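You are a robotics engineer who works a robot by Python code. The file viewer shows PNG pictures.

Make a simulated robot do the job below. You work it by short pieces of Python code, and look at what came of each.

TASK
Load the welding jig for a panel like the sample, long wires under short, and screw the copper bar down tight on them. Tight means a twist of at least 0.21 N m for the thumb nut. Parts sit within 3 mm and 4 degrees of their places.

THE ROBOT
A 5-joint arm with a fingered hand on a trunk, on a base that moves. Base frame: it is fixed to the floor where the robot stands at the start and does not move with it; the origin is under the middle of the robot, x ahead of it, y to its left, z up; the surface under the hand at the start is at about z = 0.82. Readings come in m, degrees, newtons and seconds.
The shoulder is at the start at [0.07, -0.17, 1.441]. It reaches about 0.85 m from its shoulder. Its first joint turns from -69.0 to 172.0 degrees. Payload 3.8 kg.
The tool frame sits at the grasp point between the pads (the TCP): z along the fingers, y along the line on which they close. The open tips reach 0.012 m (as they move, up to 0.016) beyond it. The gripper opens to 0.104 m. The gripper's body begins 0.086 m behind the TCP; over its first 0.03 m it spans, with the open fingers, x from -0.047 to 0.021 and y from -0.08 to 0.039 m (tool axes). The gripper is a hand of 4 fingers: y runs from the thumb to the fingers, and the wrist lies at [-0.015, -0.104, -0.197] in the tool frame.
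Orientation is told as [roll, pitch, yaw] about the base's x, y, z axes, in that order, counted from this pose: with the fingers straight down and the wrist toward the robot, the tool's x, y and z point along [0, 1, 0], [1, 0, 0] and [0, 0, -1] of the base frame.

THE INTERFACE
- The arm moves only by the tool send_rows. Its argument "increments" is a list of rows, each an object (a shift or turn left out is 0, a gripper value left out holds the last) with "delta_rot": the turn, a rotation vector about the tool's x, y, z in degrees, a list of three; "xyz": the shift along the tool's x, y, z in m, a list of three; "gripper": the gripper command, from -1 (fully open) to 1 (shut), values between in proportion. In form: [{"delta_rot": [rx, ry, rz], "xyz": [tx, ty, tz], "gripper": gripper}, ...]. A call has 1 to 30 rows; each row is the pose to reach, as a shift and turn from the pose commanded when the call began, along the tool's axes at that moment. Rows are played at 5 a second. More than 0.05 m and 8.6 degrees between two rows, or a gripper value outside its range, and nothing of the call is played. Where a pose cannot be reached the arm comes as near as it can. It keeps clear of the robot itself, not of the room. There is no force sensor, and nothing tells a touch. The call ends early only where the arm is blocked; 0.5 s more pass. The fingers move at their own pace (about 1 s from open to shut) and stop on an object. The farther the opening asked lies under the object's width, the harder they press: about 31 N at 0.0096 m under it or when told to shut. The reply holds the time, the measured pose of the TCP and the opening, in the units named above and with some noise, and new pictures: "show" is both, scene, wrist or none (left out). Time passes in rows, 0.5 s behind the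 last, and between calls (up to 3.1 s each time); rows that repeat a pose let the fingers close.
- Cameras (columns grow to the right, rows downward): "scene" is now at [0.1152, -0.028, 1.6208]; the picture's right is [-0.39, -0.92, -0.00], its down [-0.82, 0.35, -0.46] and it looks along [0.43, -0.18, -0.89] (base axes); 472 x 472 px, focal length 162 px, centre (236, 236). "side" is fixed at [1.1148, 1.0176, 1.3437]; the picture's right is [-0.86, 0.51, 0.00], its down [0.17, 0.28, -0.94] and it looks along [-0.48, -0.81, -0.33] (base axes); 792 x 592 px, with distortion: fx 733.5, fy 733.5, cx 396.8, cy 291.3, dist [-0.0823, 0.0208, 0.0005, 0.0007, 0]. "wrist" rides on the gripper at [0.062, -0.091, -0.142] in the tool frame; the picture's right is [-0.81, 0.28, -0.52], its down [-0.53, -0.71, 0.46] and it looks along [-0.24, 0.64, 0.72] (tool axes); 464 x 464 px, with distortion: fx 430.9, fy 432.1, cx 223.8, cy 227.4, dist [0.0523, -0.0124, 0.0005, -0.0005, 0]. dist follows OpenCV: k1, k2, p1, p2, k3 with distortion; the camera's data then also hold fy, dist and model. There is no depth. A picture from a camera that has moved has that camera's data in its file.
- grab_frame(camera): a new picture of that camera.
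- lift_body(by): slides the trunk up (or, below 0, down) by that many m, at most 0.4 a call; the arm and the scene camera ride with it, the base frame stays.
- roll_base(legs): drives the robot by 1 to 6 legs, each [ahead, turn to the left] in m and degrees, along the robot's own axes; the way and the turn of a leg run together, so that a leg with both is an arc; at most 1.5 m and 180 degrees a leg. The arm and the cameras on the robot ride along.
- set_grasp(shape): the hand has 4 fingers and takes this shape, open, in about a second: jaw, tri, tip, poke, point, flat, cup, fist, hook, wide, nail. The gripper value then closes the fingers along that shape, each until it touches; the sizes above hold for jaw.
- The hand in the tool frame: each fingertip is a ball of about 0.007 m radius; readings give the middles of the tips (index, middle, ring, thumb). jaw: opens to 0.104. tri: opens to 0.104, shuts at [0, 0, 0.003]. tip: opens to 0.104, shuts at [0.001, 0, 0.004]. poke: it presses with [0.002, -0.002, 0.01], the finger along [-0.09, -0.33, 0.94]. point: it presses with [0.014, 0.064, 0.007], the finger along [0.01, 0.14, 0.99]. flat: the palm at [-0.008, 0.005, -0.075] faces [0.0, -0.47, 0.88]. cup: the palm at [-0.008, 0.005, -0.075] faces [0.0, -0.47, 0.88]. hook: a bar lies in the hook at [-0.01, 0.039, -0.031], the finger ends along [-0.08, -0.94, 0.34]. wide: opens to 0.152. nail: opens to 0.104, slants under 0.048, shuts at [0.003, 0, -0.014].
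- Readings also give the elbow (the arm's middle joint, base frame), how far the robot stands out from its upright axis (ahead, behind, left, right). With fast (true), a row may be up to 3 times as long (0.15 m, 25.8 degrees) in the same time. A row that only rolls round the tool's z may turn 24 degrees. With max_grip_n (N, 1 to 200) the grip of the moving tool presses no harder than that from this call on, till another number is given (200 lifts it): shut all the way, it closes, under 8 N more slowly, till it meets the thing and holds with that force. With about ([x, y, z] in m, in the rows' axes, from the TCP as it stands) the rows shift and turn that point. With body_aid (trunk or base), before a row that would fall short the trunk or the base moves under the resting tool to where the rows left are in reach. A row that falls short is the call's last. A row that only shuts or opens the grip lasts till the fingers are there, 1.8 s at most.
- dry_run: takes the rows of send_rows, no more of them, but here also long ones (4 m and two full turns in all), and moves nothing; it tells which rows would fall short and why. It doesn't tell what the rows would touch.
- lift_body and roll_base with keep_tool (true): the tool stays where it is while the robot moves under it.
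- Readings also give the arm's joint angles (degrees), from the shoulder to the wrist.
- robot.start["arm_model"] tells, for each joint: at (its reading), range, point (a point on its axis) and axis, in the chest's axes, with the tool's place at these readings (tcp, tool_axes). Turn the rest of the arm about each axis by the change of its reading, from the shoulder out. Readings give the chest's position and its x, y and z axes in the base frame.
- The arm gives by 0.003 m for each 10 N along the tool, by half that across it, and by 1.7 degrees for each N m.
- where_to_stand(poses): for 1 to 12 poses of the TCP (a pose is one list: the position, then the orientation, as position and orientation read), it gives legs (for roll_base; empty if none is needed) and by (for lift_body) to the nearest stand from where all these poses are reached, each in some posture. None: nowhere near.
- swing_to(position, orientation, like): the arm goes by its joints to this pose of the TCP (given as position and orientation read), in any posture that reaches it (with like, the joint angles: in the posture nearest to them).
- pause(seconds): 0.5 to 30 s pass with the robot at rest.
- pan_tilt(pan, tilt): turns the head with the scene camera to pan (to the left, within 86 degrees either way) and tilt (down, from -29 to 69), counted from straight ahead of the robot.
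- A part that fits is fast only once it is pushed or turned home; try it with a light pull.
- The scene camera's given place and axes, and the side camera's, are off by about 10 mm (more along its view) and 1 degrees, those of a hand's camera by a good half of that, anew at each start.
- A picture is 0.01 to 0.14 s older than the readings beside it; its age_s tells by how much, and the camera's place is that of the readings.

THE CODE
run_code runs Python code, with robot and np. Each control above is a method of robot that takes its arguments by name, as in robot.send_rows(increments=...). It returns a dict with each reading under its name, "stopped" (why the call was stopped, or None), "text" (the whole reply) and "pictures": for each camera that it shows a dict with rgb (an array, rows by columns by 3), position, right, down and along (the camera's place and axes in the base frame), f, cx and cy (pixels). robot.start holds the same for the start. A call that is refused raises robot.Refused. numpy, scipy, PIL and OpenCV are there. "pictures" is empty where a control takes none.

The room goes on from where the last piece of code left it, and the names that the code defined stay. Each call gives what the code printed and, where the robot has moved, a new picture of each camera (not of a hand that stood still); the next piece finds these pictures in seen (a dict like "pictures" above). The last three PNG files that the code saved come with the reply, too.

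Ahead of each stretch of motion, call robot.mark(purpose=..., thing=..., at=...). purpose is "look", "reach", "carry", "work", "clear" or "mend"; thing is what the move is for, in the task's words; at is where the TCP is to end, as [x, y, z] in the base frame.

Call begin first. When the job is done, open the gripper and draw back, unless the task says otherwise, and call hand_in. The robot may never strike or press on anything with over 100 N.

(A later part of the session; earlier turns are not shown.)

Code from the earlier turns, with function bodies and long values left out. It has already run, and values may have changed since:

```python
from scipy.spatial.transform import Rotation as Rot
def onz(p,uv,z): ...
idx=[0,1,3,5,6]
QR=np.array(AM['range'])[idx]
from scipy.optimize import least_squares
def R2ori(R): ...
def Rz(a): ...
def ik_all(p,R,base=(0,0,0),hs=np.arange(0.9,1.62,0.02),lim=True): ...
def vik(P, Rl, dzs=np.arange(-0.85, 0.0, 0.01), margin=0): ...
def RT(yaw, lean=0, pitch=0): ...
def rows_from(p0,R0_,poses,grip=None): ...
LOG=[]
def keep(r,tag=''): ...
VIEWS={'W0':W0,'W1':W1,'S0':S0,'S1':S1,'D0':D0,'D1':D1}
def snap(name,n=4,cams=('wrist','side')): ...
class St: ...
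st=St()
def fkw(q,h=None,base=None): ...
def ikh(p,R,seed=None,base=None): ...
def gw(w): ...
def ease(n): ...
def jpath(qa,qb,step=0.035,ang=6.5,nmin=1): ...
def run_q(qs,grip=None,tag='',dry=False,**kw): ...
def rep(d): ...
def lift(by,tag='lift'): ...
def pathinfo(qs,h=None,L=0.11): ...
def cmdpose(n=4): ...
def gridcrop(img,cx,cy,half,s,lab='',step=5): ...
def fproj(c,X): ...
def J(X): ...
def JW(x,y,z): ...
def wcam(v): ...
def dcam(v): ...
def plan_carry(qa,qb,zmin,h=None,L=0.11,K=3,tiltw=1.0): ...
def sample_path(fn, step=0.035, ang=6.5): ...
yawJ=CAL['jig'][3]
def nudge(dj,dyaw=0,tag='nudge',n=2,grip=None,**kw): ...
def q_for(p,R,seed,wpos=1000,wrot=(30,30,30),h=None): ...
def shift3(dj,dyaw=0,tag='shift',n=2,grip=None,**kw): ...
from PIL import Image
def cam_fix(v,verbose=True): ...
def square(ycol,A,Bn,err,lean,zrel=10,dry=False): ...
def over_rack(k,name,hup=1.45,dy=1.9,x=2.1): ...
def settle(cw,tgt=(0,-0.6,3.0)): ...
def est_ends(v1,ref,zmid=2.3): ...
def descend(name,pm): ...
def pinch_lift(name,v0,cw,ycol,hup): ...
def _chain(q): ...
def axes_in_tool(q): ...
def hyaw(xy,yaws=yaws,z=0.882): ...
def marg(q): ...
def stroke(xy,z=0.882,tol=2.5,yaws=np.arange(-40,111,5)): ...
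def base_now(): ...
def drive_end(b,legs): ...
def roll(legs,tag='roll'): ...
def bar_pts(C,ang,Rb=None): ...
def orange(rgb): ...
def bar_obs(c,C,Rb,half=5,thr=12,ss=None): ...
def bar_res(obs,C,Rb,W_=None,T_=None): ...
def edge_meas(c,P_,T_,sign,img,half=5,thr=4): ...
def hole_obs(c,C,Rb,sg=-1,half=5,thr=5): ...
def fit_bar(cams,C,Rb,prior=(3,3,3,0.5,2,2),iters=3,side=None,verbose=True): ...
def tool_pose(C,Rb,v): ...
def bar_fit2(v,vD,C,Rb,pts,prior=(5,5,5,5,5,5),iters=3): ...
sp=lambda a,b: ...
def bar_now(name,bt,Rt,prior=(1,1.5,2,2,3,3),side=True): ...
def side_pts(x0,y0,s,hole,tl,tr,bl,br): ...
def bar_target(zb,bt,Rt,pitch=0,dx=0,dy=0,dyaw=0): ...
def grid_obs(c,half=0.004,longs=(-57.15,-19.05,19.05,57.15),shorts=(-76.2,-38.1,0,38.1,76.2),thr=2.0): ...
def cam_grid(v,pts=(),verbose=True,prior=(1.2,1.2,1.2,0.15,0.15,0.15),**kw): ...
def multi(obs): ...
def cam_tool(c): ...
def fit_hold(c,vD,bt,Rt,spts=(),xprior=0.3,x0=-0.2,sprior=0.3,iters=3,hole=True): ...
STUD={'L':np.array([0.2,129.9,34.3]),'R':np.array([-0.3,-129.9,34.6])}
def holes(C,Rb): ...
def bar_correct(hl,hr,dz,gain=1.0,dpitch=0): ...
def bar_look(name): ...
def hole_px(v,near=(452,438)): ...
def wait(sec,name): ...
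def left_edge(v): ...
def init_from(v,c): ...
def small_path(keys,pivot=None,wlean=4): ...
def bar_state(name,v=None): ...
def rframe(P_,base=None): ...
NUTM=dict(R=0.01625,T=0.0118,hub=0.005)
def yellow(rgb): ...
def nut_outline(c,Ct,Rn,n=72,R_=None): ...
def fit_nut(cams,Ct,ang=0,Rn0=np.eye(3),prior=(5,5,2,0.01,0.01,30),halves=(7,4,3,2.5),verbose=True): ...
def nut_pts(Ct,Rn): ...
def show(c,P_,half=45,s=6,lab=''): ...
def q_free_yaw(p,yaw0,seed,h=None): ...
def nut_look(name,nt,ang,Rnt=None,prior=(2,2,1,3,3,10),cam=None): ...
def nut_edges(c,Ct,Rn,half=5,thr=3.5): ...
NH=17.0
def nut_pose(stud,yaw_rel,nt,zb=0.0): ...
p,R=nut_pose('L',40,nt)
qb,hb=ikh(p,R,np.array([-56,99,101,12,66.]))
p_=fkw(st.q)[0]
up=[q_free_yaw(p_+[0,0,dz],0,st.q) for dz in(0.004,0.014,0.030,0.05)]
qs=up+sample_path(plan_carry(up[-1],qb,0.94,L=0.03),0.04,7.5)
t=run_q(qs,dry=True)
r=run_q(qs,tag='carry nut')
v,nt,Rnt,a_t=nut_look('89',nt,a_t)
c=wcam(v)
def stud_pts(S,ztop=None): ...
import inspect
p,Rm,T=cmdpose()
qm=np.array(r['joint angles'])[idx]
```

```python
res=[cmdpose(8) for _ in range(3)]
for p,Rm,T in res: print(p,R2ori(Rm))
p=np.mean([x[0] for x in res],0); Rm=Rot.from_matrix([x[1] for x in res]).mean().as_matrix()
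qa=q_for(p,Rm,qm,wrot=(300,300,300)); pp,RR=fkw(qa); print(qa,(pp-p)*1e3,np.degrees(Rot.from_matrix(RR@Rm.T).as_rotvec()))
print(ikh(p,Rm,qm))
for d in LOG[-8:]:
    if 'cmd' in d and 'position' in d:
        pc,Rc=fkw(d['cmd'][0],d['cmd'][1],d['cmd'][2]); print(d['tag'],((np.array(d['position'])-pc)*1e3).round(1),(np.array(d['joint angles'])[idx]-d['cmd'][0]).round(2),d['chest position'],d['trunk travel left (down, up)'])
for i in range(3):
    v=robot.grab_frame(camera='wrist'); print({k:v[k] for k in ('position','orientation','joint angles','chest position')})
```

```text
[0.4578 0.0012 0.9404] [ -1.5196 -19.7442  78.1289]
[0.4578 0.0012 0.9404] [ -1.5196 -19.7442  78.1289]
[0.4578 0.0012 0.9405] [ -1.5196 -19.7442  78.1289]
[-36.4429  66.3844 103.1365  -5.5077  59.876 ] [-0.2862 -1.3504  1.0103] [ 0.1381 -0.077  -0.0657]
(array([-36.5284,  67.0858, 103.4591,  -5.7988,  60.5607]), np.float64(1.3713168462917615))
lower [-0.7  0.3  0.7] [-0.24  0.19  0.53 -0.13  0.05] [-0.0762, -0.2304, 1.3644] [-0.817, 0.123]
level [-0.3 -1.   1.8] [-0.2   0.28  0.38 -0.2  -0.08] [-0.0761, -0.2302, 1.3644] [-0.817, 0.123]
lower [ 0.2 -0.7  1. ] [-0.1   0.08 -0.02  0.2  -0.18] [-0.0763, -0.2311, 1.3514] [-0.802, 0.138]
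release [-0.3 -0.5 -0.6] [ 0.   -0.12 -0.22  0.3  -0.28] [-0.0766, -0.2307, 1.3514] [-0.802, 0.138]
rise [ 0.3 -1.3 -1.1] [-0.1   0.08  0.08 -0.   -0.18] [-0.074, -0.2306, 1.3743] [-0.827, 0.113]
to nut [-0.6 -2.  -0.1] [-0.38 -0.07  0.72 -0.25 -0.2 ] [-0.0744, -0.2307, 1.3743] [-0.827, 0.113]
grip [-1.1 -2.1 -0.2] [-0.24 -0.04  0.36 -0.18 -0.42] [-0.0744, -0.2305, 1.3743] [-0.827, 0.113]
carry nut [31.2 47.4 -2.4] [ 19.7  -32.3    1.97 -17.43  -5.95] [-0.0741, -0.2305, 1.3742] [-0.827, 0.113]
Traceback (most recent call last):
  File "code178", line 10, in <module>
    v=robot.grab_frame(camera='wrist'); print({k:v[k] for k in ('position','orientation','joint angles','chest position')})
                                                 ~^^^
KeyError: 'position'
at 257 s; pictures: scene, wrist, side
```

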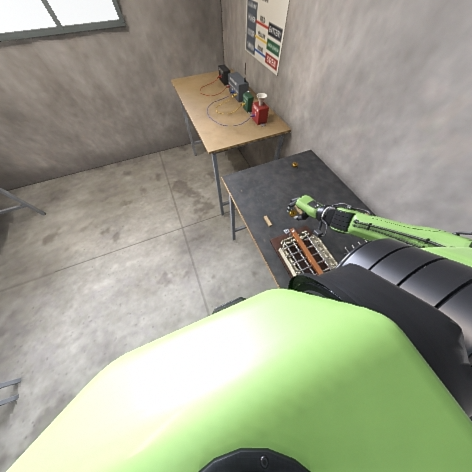

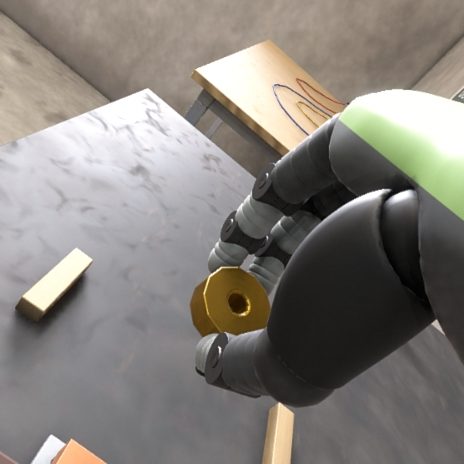

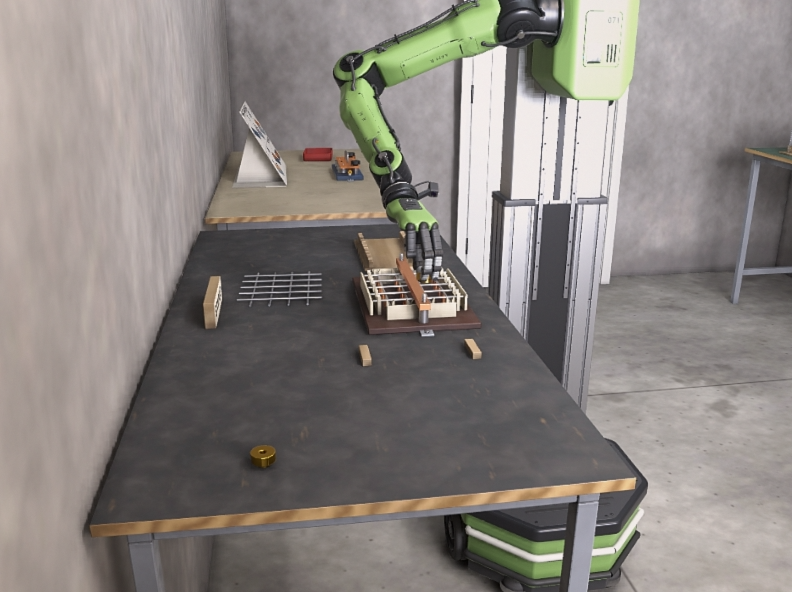

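```python
pcm,Rcm=p.copy(),Rm.copy()
for b in (st.base,np.array([-0.0742,-0.2306,68.25])):
    print(ikh(pcm,Rcm,qm,base=b))
print(nt,[np.round(x,4) for x in fkw(qs[-1])][0],J(fkw(qs[-1])[0]),R2ori(fkw(qs[-1])[1]))
rows=rows_from(pcm,Rcm,[fkw(q) for q in qs[15:]])
print(robot.dry_run(increments=rows)['text'])
```

```text
(array([-36.5284,  67.0858, 103.4591,  -5.7988,  60.5607]), np.float64(1.3713168462917615))
(array([-36.5071,  67.2094, 103.8586,  -6.2123,  60.6902]), np.float64(1.3699949523937476))
[-0.694  -0.6681 -2.1932] [ 0.4274 -0.0474  0.9448] [[ -0.6974 130.8477  93.2397]] [ -0.       0.     108.2422]
every row is in reach
fingertips at the last pose, as now bent (base frame): [[0.414, -0.034, 0.941], [0.431, -0.028, 0.941], [0.452, -0.043, 1.011], [0.434, -0.068, 0.942]]
at 257 s; pictures: scene, wrist, side
```

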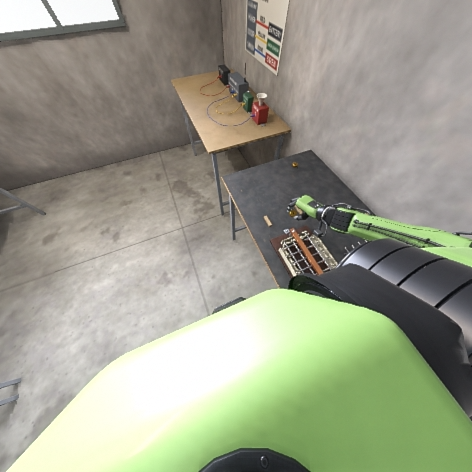

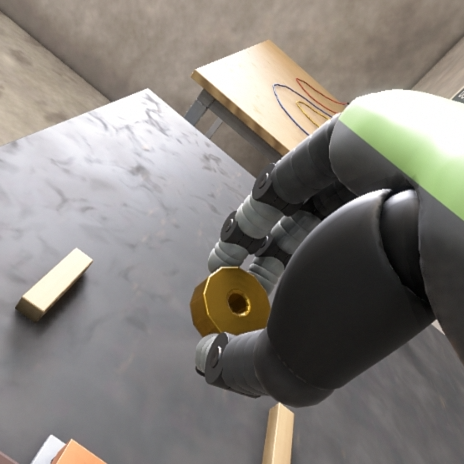

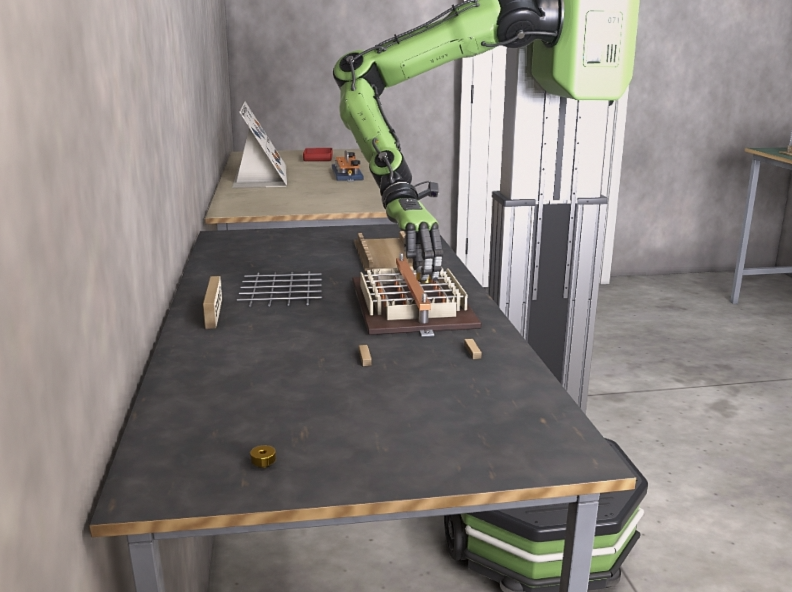

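```python
qend=qs[-1].copy(); hb_L=1.330
qs2=[qa+(qend-qa)*t for t in ease(9)]
rows=rows_from(pcm,Rcm,[fkw(q) for q in qs2])
print([ (round(np.linalg.norm(r_['xyz']),3),round(np.linalg.norm(r_['delta_rot']),1)) for r_ in rows], pathinfo(qs2,L=0.02)[:,2].round(3))
t=robot.dry_run(increments=rows)['text']; print(t); assert 'every row is in reach' in t
robot.mark(purpose='carry',thing='thumb nut',at=[float(x) for x in nut_pose('L',40,nt,0)[0]])
r=robot.send_rows(increments=rows); st.q=qend; rep(keep(r,'carry nut 2')); print([l for l in r['text'].split('\n') if 'reach' in l])
p,Rm,T=cmdpose(8); print(p,R2ori(Rm),fkw(st.q)[0])
v,nt2,Rnt,a_t=nut_look('hovL',nt,a_t)
```

```text
[(np.float64(0.006), np.float64(2.3)), (np.float64(0.013), np.float64(5.6)), (np.float64(0.019), np.float64(9.9)), (np.float64(0.027), np.float64(14.8)), (np.float64(0.034), np.float64(19.9)), (np.float64(0.041), np.float64(25.0)), (np.float64(0.047), np.float64(29.6)), (np.float64(0.053), np.float64(33.4)), (np.float64(0.057), np.float64(36.1))] [0.942 0.944 0.945 0.946 0.946 0.947 0.946 0.945 0.945]
every row is in reach
fingertips at the last pose, as now bent (base frame): [[0.414, -0.034, 0.941], [0.431, -0.028, 0.941], [0.452, -0.043, 1.011], [0.434, -0.068, 0.942]]
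carry nut 2 | t 259.2 stopped None pos [0.4271, -0.0491, 0.945] ori [0.4, 0.1, 108.2] w 0.0227 q [-56.3, 99.3, 0.0, 101.2, 0.0, 12.0, 66.4] base [-0.0717, -0.2284, 68.2] chest [-0.0742, -0.2302, 1.3742]
     meas-cmd mm [-0.3 -1.7  0.2] deg [-0.22  0.35 -0.04] dq [-0.1   0.3  -0.13  0.27  0.45] dh -0.0008 travel [-0.827, 0.113]
[]
[ 0.4273 -0.0474  0.9448] [  0.0097  -0.0032 108.2424] [ 0.4274 -0.0474  0.9448]
  nut top in tool [ 0.08 -2.17 -4.71] tilt x,y [0.2 3.9] angle 18.3 | jig [  1.1 127.8  97.7]
at 259 s; pictures: scene, wrist, side, a.png
```

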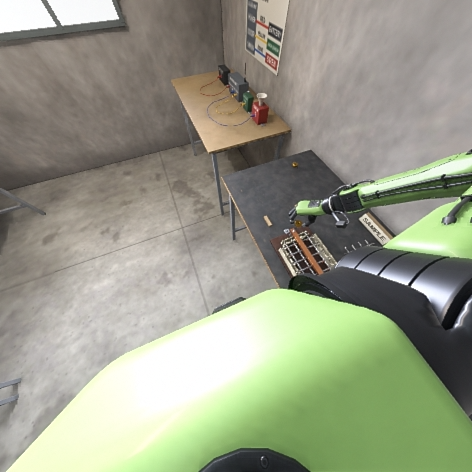

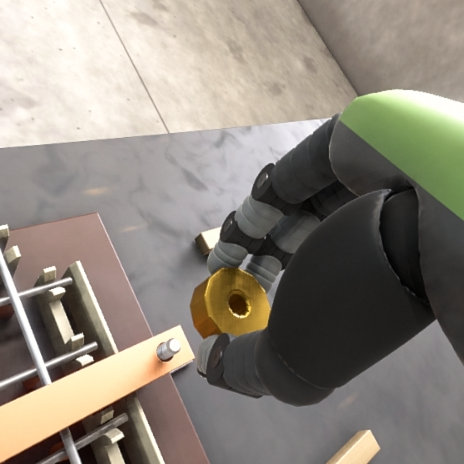

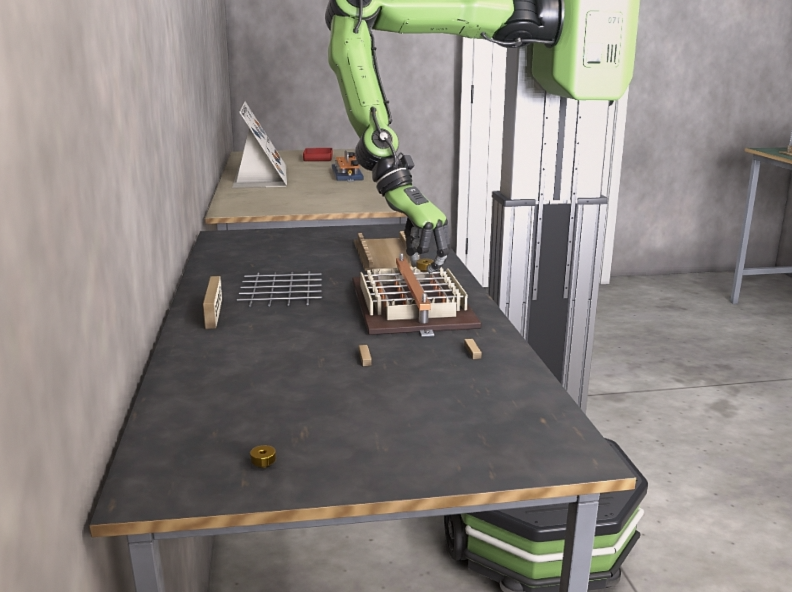

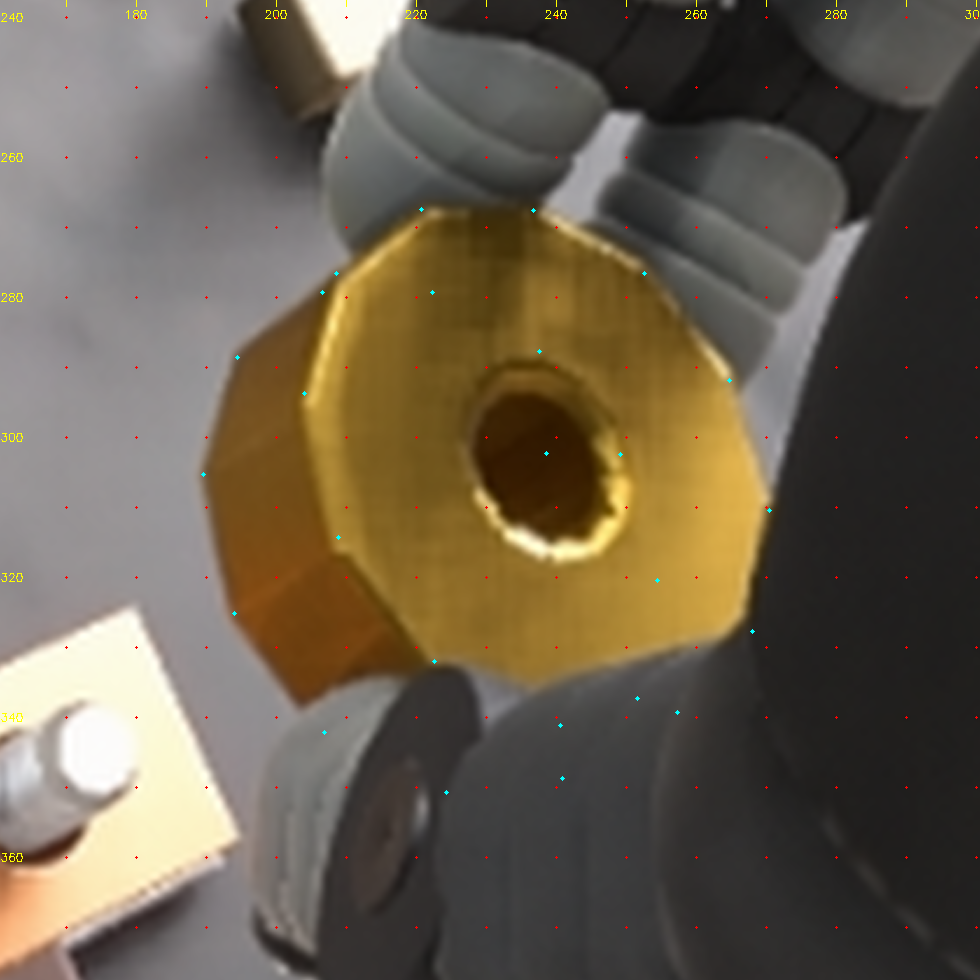

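```python
print(list(VIEWS)[-8:]); print(NUTM)
c=cam_grid(v); pT,Rt=cam_tool(c); print('tool by cam',J(pT).round(1),R2ori(Rt))
S=JW(*STUD['L']); print(fproj(c,[S]))
d=dcam(VIEWS['DhovL'])
Cn=pT+Rt@(nt*1e-3); Cn2=pT+Rt@(nt2*1e-3); print(J(Cn),J(Cn2))
Image.fromarray(show(c,stud_pts(STUD['L']) if False else np.array([S]),30,14)).save('a.png')
Image.fromarray(show(d,np.r_[nut_pts(Cn,Rt@np.diag([1,-1,-1.])),[S]],36,12)).save('b.png')
```

```text
['W88', 'D88', 'W88b', 'D88b', 'W89', 'D89', 'WhovL', 'DhovL']
{'R': 0.01575, 'T': 0.0115, 'hub': 0.005}
  cam [-0.94  0.4   0.15  0.03  0.06 -0.03] wires {('L', -19.05): -0.03, ('S', 76.2): -0.02} 16
tool by cam [[ -1.2 130.   93.2]] [  0.4      0.0527 108.1879]
[[173.9363 343.2996]]
[[ -0.2633 129.9425  95.3979]] [[  0.117  128.3048  97.9262]]
at 259 s; pictures: a.png, b.png
```

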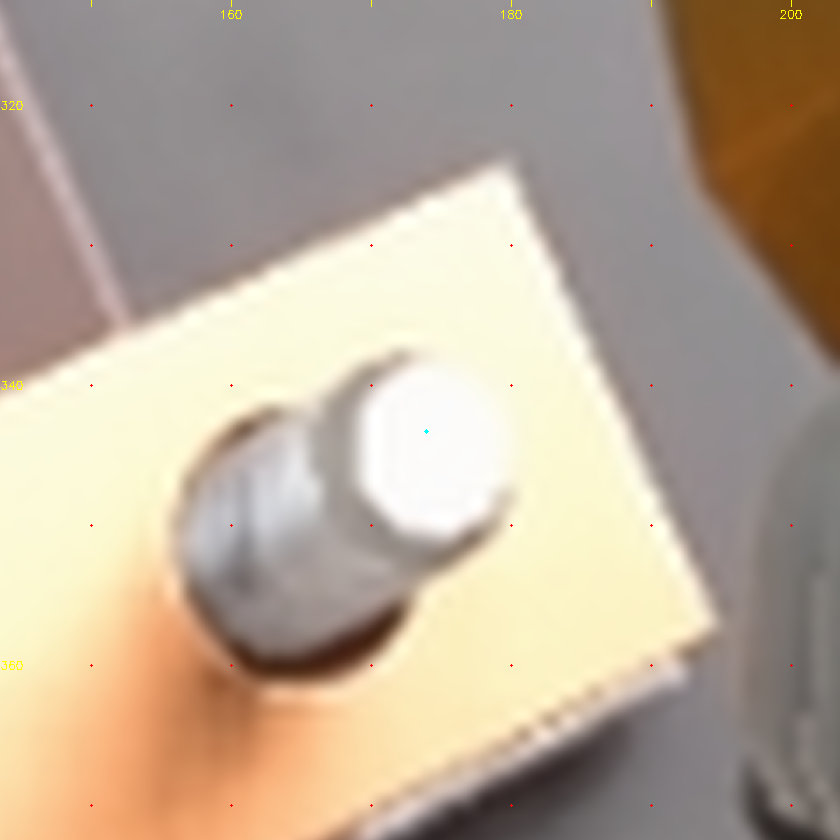

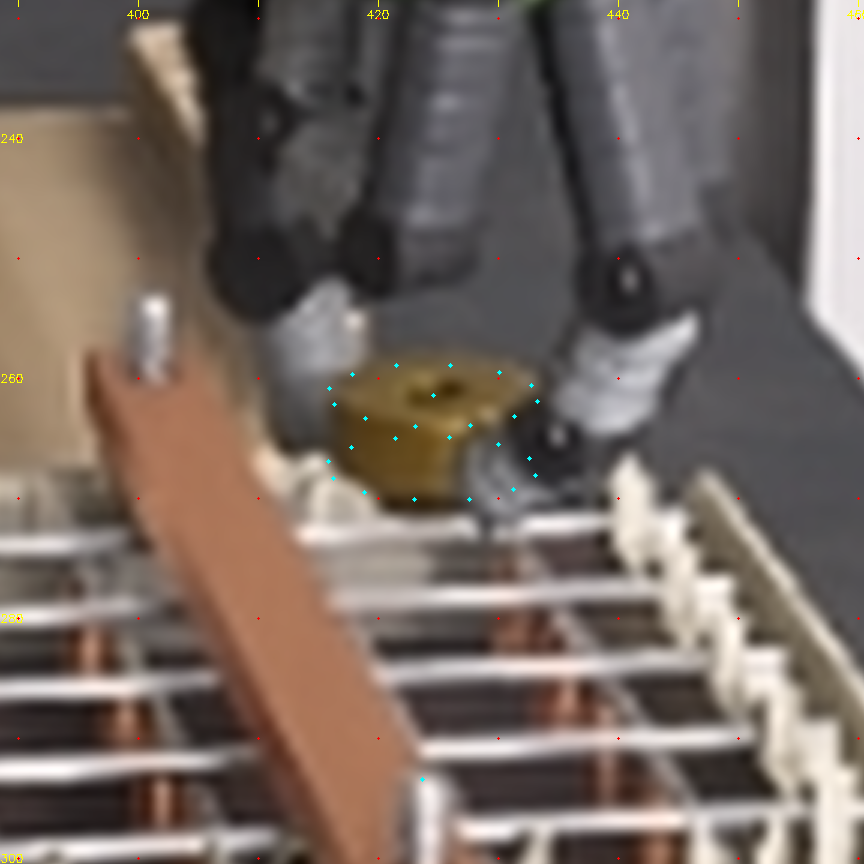

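```python
def tri(cs,us,w=None):
    def f(P): return np.ravel([(fproj(c_,[P])[0]-np.array(u_))*(1 if w is None else w[i]) for i,(c_,u_) in enumerate(zip(cs,us))])
    s=least_squares(f,JW(0,130,50),x_scale=1e-3); return s.x,s.fun
Ps,e=tri([c,d],[(174.6,344.7),(424.1,293.7)]); print('stud',J(Ps).round(2),e.round(2))
Pn,e=tri([c,d],[(238.8,303.2),(424.8,261.0)]); print('nut',J(Pn).round(2),e.round(2),'in tool',(Rt.T@(Pn-pT)*1e3).round(2))
C,Rn,an=fit_nut([c,d],Pn,0,Rn0=Rt@Rnt@Rz(-18.3)@Rz(18.3),prior=(1,1,0.5,3,3,10)); print(J(C).round(2),np.degrees(Rn[:2,2]@Rz(yawJ)[:2,:2]).round(2),(Rt.T@(C-pT)*1e3).round(2))
print(J(onz(c,[(174.6,344.7)],JW(0,0,34.3)[2])))
Image.fromarray(show(c,nut_pts(C,Rn),50,9)).save('a.png')
Image.fromarray(show(d,nut_pts(C,Rn),20,20)).save('b.png')
```

```text
stud [[  0.85 130.19  33.82]] [-0.05 -0.18 -0.71  0.08]
nut [[  0.28 129.75  96.02]] [-0.03 -0.11 -0.5   0.09] in tool [-0.98 -1.16 -2.82]
  nut [ 0.4274 -0.0493  0.9484] [-0.59 -0.49  0.85 -0.16  0.52  0.27] n 99 med px 0.28
[[ -0.09 129.07  96.87]] [-2.53  2.67] [-0.26 -1.45 -3.67]
[[  0.9638 129.9131  34.3   ]]
at 259 s; pictures: a.png, b.png
```

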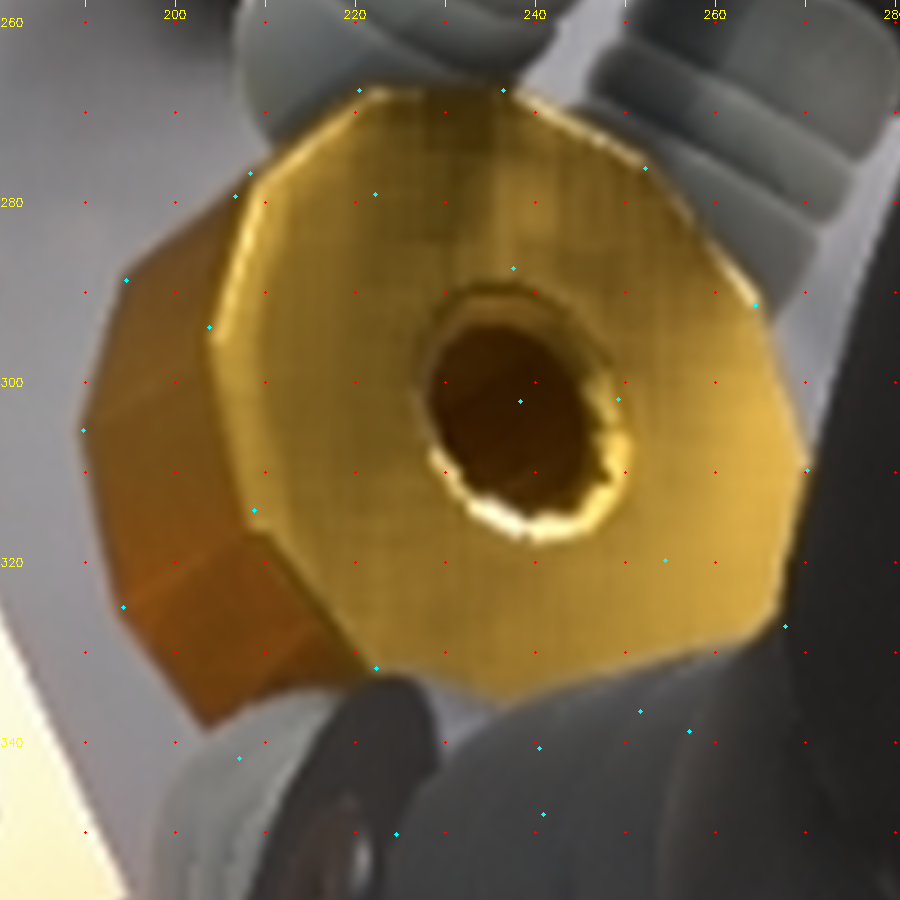

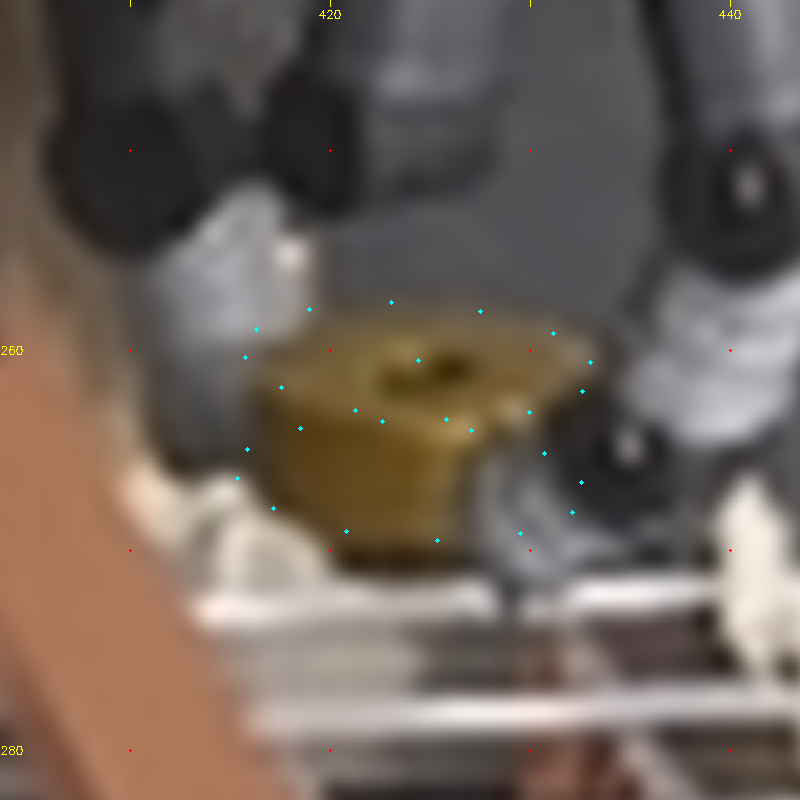

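```python
for d_ in LOG[-32:]:
    if 'chest position' in d_ and 'cmd' in d_:
        pc,Rc=fkw(d_['cmd'][0],d_['cmd'][1],d_['cmd'][2]); print('%-14s'%d_['tag'],d_['time'],((np.array(d_['position'])-pc)*1e3).round(1),d_['chest position'],d_['robot x, y, heading'],d_['chest axes'][2],d_['cmd'][1])
```

```text
lift           215.4 [ 0.4 -1.4  0.3] [0.0195, 0.0061, 1.4327] [0.0166, 0.0032, 67.8] [0.0016, 0.0001, 1.0] 1.434
lay back       216.3 [-1.1 -0.4  1.6] [0.0183, 0.0038, 1.419] [0.0166, 0.0032, 67.8] [0.0005, 0.0, 1.0] 1.418
lay flat       217.1 [-0.6 -2.   1.6] [0.0204, 0.0045, 1.4133] [0.0166, 0.0032, 67.8] [0.001, 0.0, 1.0] 1.4127999999999998
open           218.5 [-1.3  0.3  1.1] [0.0195, 0.0048, 1.4125] [0.0166, 0.0032, 67.8] [0.0002, -0.0001, 1.0] 1.4127999999999998
centre         219.4 [-2.2 -1.6 -0.1] [0.0195, 0.0048, 1.4125] [0.0166, 0.0032, 67.8] [0.0002, -0.0001, 1.0] 1.4127999999999998
down           220.3 [-1.9 -0.2  1.7] [0.0175, 0.0037, 1.4014] [0.0165, 0.0032, 67.8] [-0.0003, -0.0002, 1.0] 1.4009993214195022
grip           221.4 [-1.1 -0.2  3.1] [0.0184, 0.0045, 1.4015] [0.0166, 0.0032, 67.8] [0.0002, -0.0003, 1.0] 1.4009993214195022
lift           222.3 [-2.8 -0.6 -0.1] [0.0193, 0.0054, 1.4118] [0.0166, 0.0032, 67.9] [0.0011, 0.0001, 1.0] 1.4129993214195022
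lift           223.2 [-2.4 -2.1  0.6] [0.0193, 0.0048, 1.4297] [0.0166, 0.0032, 67.8] [0.0015, 0.0001, 1.0] 1.4329993214195023
lift           224.0 [-0.8 -0.8  0.3] [0.0176, 0.005, 1.4625] [0.0166, 0.0032, 67.8] [0.0005, 0.0, 1.0] 1.462
roll           226.5 [-1.   0.9  0.9] [-0.0754, -0.2293, 1.4621] [-0.0717, -0.2284, 68.2] [0.0014, 0.0008, 1.0] 1.462
carry          230.5 [1.1 0.5 0.5] [-0.0755, -0.2301, 1.462] [-0.0717, -0.2284, 68.2] [0.0009, 0.0, 1.0] 1.462
lower          231.9 [-0.9 -0.4  1.2] [-0.0743, -0.2289, 1.3804] [-0.0717, -0.2284, 68.2] [0.0006, 0.0, 1.0] 1.3789342366694015
align          233.2 [-1.5 -0.2  1. ] [-0.074, -0.2288, 1.3804] [-0.0717, -0.2284, 68.2] [0.0008, 0.0, 1.0] 1.3789342366694015
lower          234.0 [-0.2 -0.2  1.3] [-0.0747, -0.2298, 1.37] [-0.0717, -0.2284, 68.2] [0.0009, -0.0001, 1.0] 1.368871779660792
pause          234.5 [-0.1 -0.2  1.1] [-0.0748, -0.2298, 1.3701] [-0.0717, -0.2284, 68.2] [0.0009, -0.0001, 1.0] 1.368871779660792
pause          235.0 [-0.2 -0.2  1.1] [-0.0748, -0.2298, 1.3701] [-0.0717, -0.2284, 68.2] [0.0008, 0.0, 1.0] 1.368871779660792
pause          235.7 [-0.3 -0.2  1.1] [-0.0748, -0.2298, 1.3701] [-0.0717, -0.2284, 68.2] [0.0008, 0.0, 1.0] 1.368871779660792
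pause          236.3 [-0.3 -0.2  1.1] [-0.0748, -0.2298, 1.3701] [-0.0717, -0.2284, 68.2] [0.0008, 0.0, 1.0] 1.368871779660792
pause          236.8 [-0.3 -0.2  1.1] [-0.0748, -0.2298, 1.3701] [-0.0717, -0.2284, 68.2] [0.0008, 0.0, 1.0] 1.368871779660792
dip left       238.6 [ 1.5 -1.3  1. ] [-0.0749, -0.2298, 1.3701] [-0.0717, -0.2284, 68.2] [0.0007, -0.0001, 1.0] 1.368871779660792
sweep          240.2 [-0.7 -0.3  1.6] [-0.0748, -0.2298, 1.3701] [-0.0717, -0.2284, 68.2] [0.0008, -0.0001, 1.0] 1.368871779660792
ease on        241.2 [-0.6 -0.5  1.5] [-0.0749, -0.2298, 1.3701] [-0.0717, -0.2284, 68.2] [0.0007, 0.0, 1.0] 1.368871779660792
lower          242.0 [-0.7  0.3  0.7] [-0.0762, -0.2304, 1.3644] [-0.0717, -0.2284, 68.2] [0.0006, -0.0002, 1.0] 1.364871779660792
level          243.3 [-0.3 -1.   1.8] [-0.0761, -0.2302, 1.3644] [-0.0717, -0.2284, 68.2] [0.0008, -0.0001, 1.0] 1.364871779660792
lower          244.2 [ 0.2 -0.7  1. ] [-0.0763, -0.2311, 1.3514] [-0.0717, -0.2284, 68.2] [0.0004, -0.0004, 1.0] 1.349671779660792
release        246.0 [-0.3 -0.5 -0.6] [-0.0766, -0.2307, 1.3514] [-0.0717, -0.2284, 68.2] [0.0002, -0.0001, 1.0] 1.349671779660792
rise           247.1 [ 0.3 -1.3 -1.1] [-0.074, -0.2306, 1.3743] [-0.0717, -0.2284, 68.2] [0.0005, -0.0001, 1.0] 1.375
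to nut         251.4 [-0.6 -2.  -0.1] [-0.0744, -0.2307, 1.3743] [-0.0717, -0.2284, 68.2] [0.0002, -0.0002, 1.0] 1.375
grip           253.5 [-1.1 -2.1 -0.2] [-0.0744, -0.2305, 1.3743] [-0.0717, -0.2284, 68.2] [0.0002, -0.0001, 1.0] 1.375
carry nut      257.0 [31.2 47.4 -2.4] [-0.0741, -0.2305, 1.3742] [-0.0717, -0.2284, 68.3] [0.0004, -0.0001, 1.0] 1.375
carry nut 2    259.2 [-0.3 -1.7  0.2] [-0.0742, -0.2302, 1.3742] [-0.0717, -0.2284, 68.2] [0.0003, 0.0002, 1.0] 1.375
at 259 s; pictures: none, as the robot has not moved
```

```python
nt=np.array([-0.9,-1.0,-2.6])
lift(-0.042,'lower nut')
v=snap('L1'); d=dcam(VIEWS['DL1'])
c=cam_grid(v); pT,Rt=cam_tool(c); print('tool by cam',J(pT).round(1),R2ori(Rt)); Cn=pT+Rt@(nt*1e-3); print('nut',J(Cn).round(2))
Image.fromarray(show(c,nut_pts(Cn,Rt@np.diag([1,-1,-1.])@Rz(18)),80,6)).save('a.png')
Image.fromarray(show(d,np.r_[nut_pts(Cn,np.eye(3)),[S]],24,18)).save('b.png')
```

```text
lower nut | t 260.4 stopped None pos [0.4265, -0.0465, 0.9032] ori [0.4, 0.0, 108.2] w 0.0231 q [-56.2, 99.3, 0.0, 101.2, 0.0, 12.1, 66.5] base [-0.0717, -0.2284, 68.2] chest [-0.0765, -0.2301, 1.333]
     meas-cmd mm [-0.9  0.9  0.4] deg [-0.13  0.38 -0.04] dq [-0.    0.3  -0.13  0.37  0.55] dh 0.0 travel [-0.785, 0.155]
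  cam [ 0.11 -0.13 -0.1  -0.01  0.01 -0.04] wires {('L', -19.05): 0.01, ('S', 76.2): 0.01} 20
tool by cam [[ -1.6 130.5  51.6]] [  0.3675   0.02   108.1237]
nut [[ -0.3  130.31  54.22]]
at 260 s; pictures: scene, wrist, side, a.png, b.png
```

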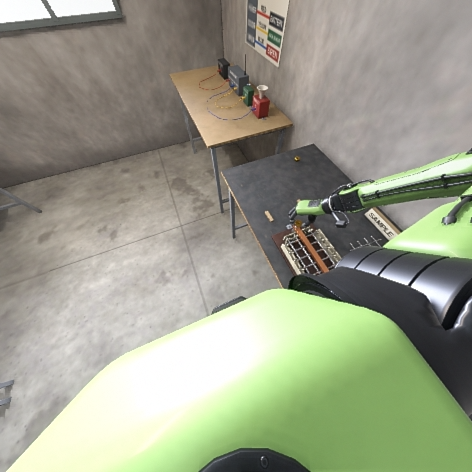

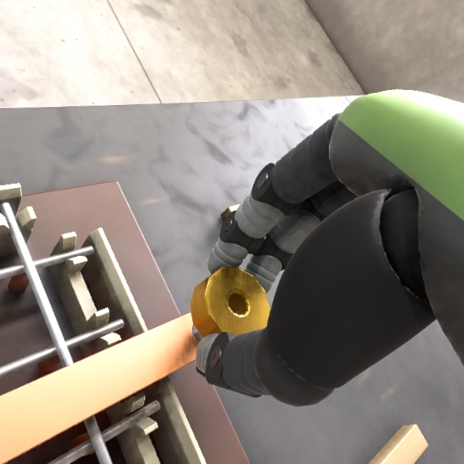

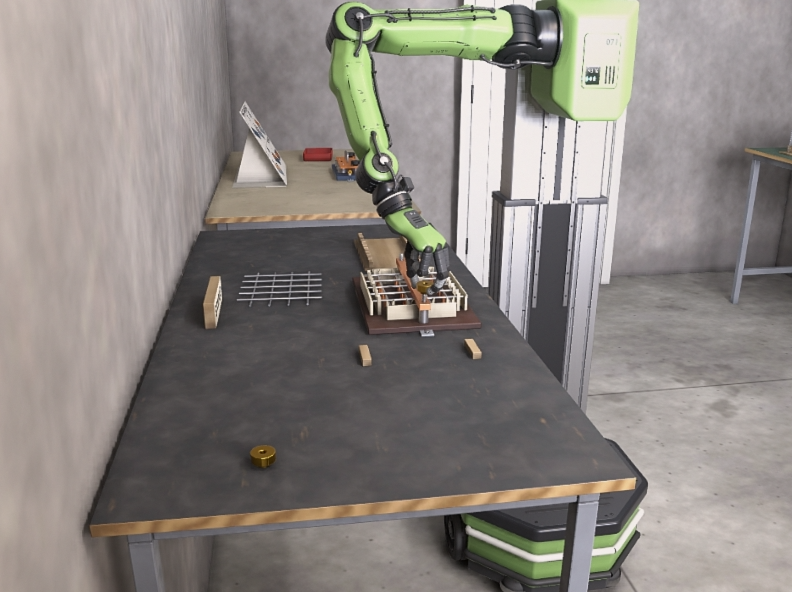

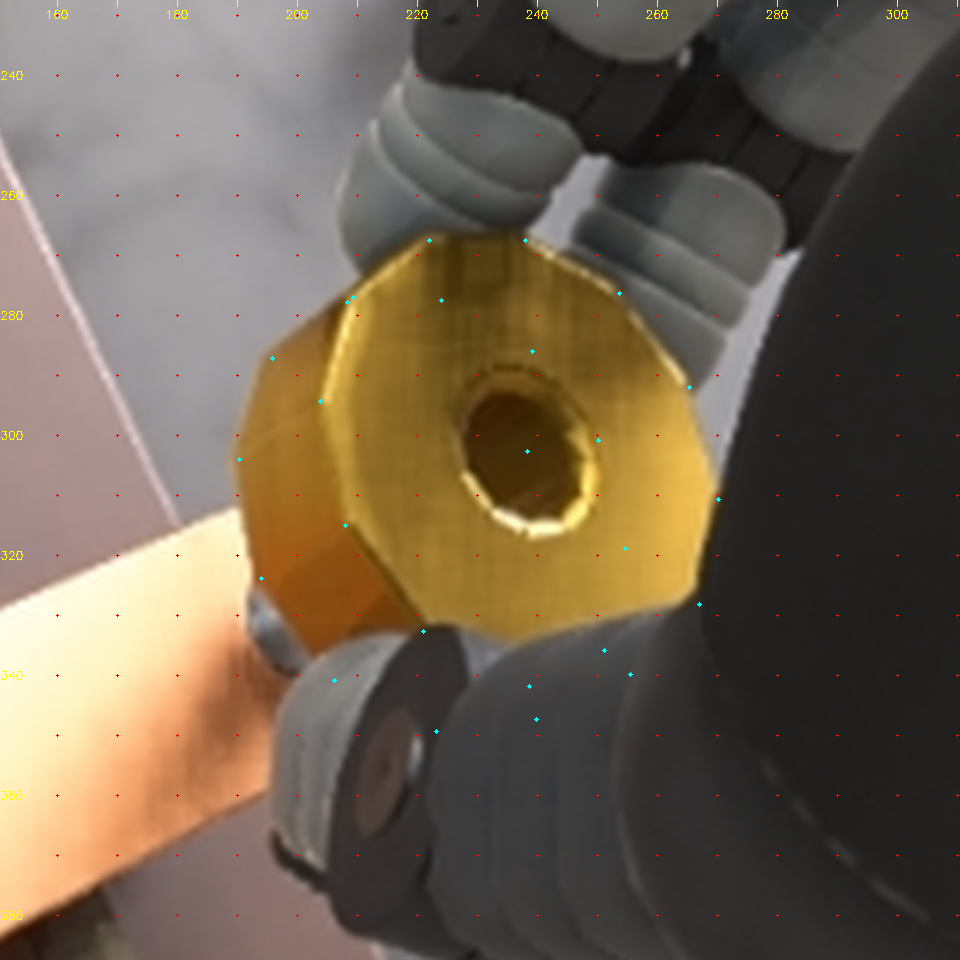

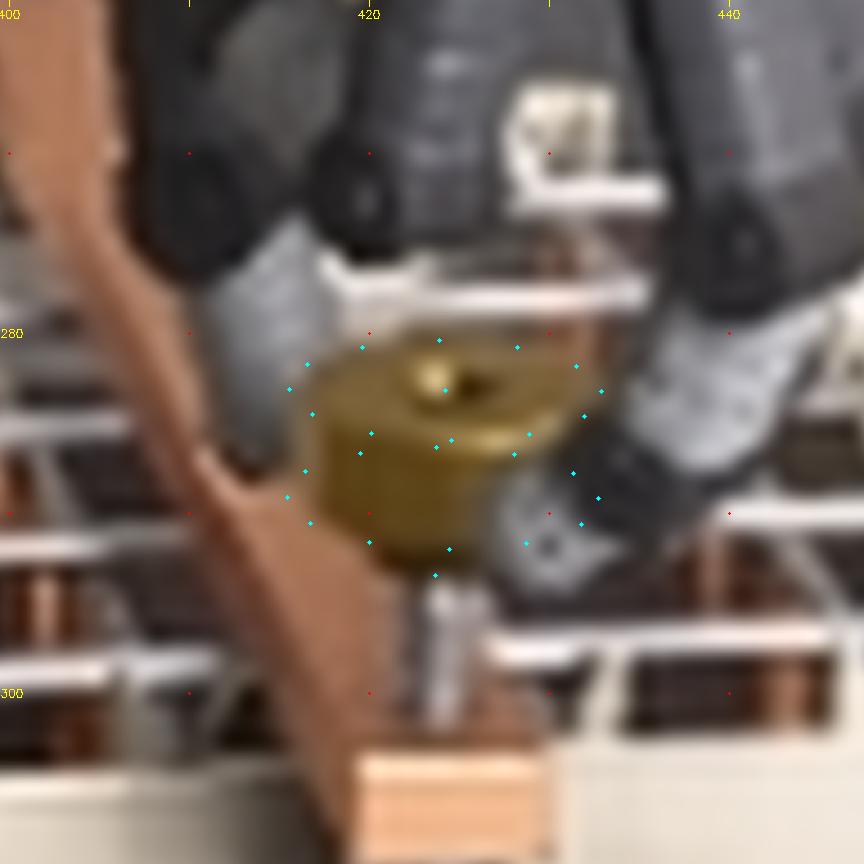

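```python
print(nudge((0.9,-0.2),tag='centre',n=1))
lift(-0.007,'set nut')
def lookL(name,stud='L',half=24):
    global v,d,c,pT,Rt
    v=snap(name); d=dcam(VIEWS['D'+name])
    try: c=cam_grid(v)
    except Exception as e: print('no grid',e); c=wcam(v)
    pT,Rt=cam_tool(c); print('  tool by cam',J(pT).round(1),R2ori(Rt).round(2),'cmd',J(fkw(st.q)[0]).round(1)); Cn=pT+Rt@(nt*1e-3); print('  nut if held',J(Cn).round(2))
    Image.fromarray(show(c,nut_pts(Cn,Rt@np.diag([1,-1,-1.])@Rz(18)),80,6)).save('a.png')
    Image.fromarray(show(d,np.r_[nut_pts(Cn,np.eye(3)),[JW(*STUD[stud])]],half,18)).save('b.png')
lookL('L2')
```

```text
centre | t 260.9 stopped None pos [0.4284, -0.0485, 0.9033] ori [0.4, 0.0, 108.2] w 0.0231 q [-56.2, 99.2, 0.0, 100.9, 0.0, 12.3, 66.4] base [-0.0717, -0.2284, 68.2] chest [-0.0762, -0.2302, 1.333]
     meas-cmd mm [ 0.2 -0.6  0.8] deg [-0.13  0.38 -0.04] dq [ 0.02  0.26 -0.26  0.4   0.51] dh 0.0 travel [-0.785, 0.155]
-0.000251593614709833
set nut | t 261.6 stopped None pos [0.4284, -0.0483, 0.8949] ori [0.3, 0.0, 108.2] w 0.023 q [-56.2, 99.2, 0.0, 101.0, 0.0, 12.3, 66.4] base [-0.0717, -0.2284, 68.2] chest [-0.075, -0.2305, 1.325]
     meas-cmd mm [ 0.2 -0.4 -0.6] deg [-0.09  0.28 -0.04] dq [ 0.02  0.26 -0.16  0.4   0.51] dh -0.001 travel [-0.778, 0.162]
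  cam [-0.77  0.3   0.18  0.02  0.04 -0.  ] wires {('L', -19.05): -0.03, ('S', 76.2): -0.01} 19
  tool by cam [[ -0.1 130.2  43.8]] [  0.36  -0.02 108.19] cmd [[  0.2 130.6  44. ]]
  nut if held [[  1.22 129.99  46.36]]
at 262 s; pictures: scene, wrist, side, a.png, b.png
```

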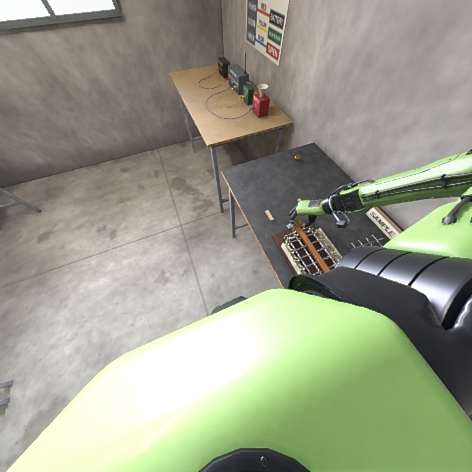

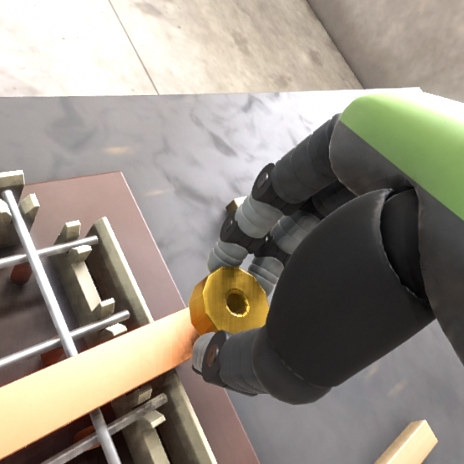

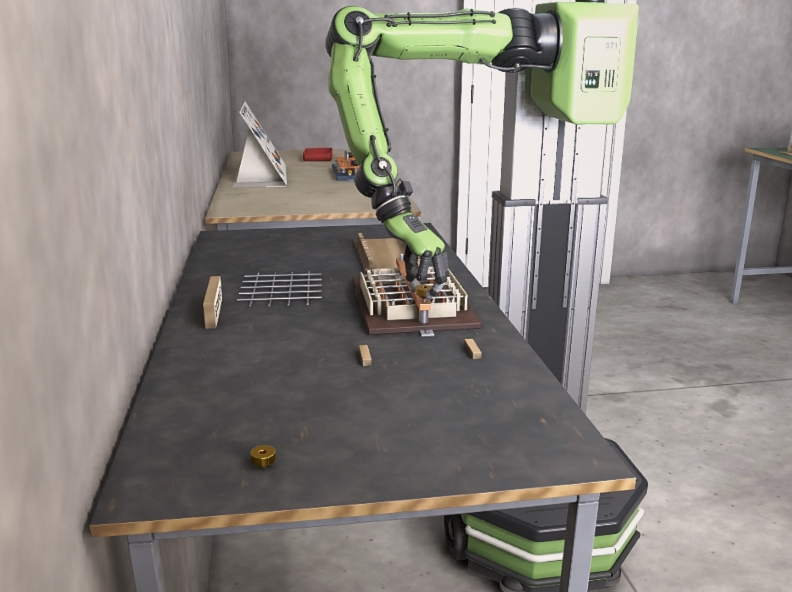

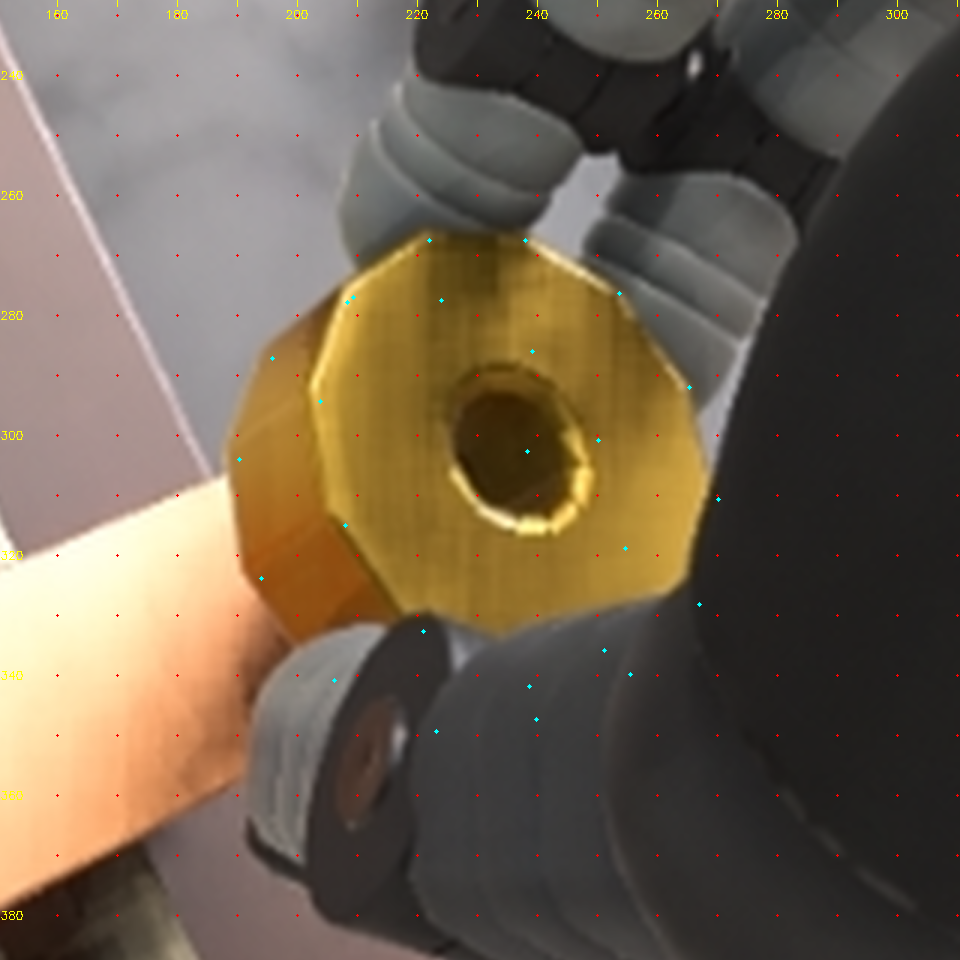

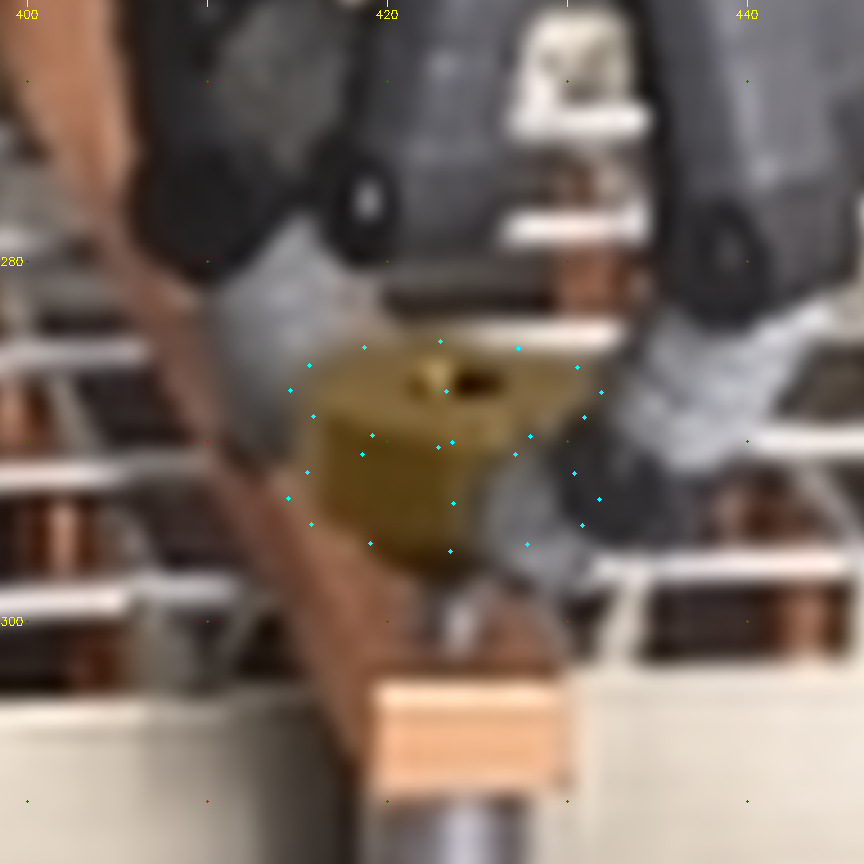

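```python
robot.mark(purpose='work',thing='thumb nut',at=[float(x) for x in fkw(st.q)[0]-[0,0,0.004]])
lift(-0.004,'seat on thread'); lookL('L3')
def nutfit(ang0,top=None,prior=(1,1,1,1.5,1.5,10),stud='L',use_side=False):
    C0=JW(STUD[stud][0]+0.4,STUD[stud][1]+0.1,top); C,Rn,an=fit_nut([c]+([d] if use_side else []),C0,ang0,prior=prior,verbose=False)
    print('  nut top',J(C).round(2),'tilt',np.degrees(Rn[:2,2]@Rz(yawJ)[:2,:2]).round(1),'angle',round(an,1)); return C,Rn,an
print(R2ori(Rt))
```

```text
seat on thread | t 262.4 stopped None pos [0.4294, -0.0479, 0.8916] ori [0.3, 0.0, 108.1] w 0.0233 q [-56.2, 99.4, 0.0, 101.0, 0.0, 12.2, 66.6] base [-0.0717, -0.2284, 68.2] chest [-0.0768, -0.2297, 1.3211]
     meas-cmd mm [1.2 0.  0.1] deg [-0.09  0.29 -0.14] dq [ 0.02  0.46 -0.16  0.3   0.71] dh -0.0009 travel [-0.774, 0.166]
  cam [-0.61  0.33 -1.89  0.    0.01  0.07] wires {('L', -19.05): 0.37, ('L', 19.05): -0.57, ('S', 76.2): -0.01} 24
  tool by cam [[ -1.2 131.   38.4]] [  0.29   0.02 108.22] cmd [[  0.2 130.6  40. ]]
  nut if held [[  0.12 130.85  40.98]]
[  0.2908   0.023  108.2233]
at 262 s; pictures: scene, wrist, side, a.png, b.png
```

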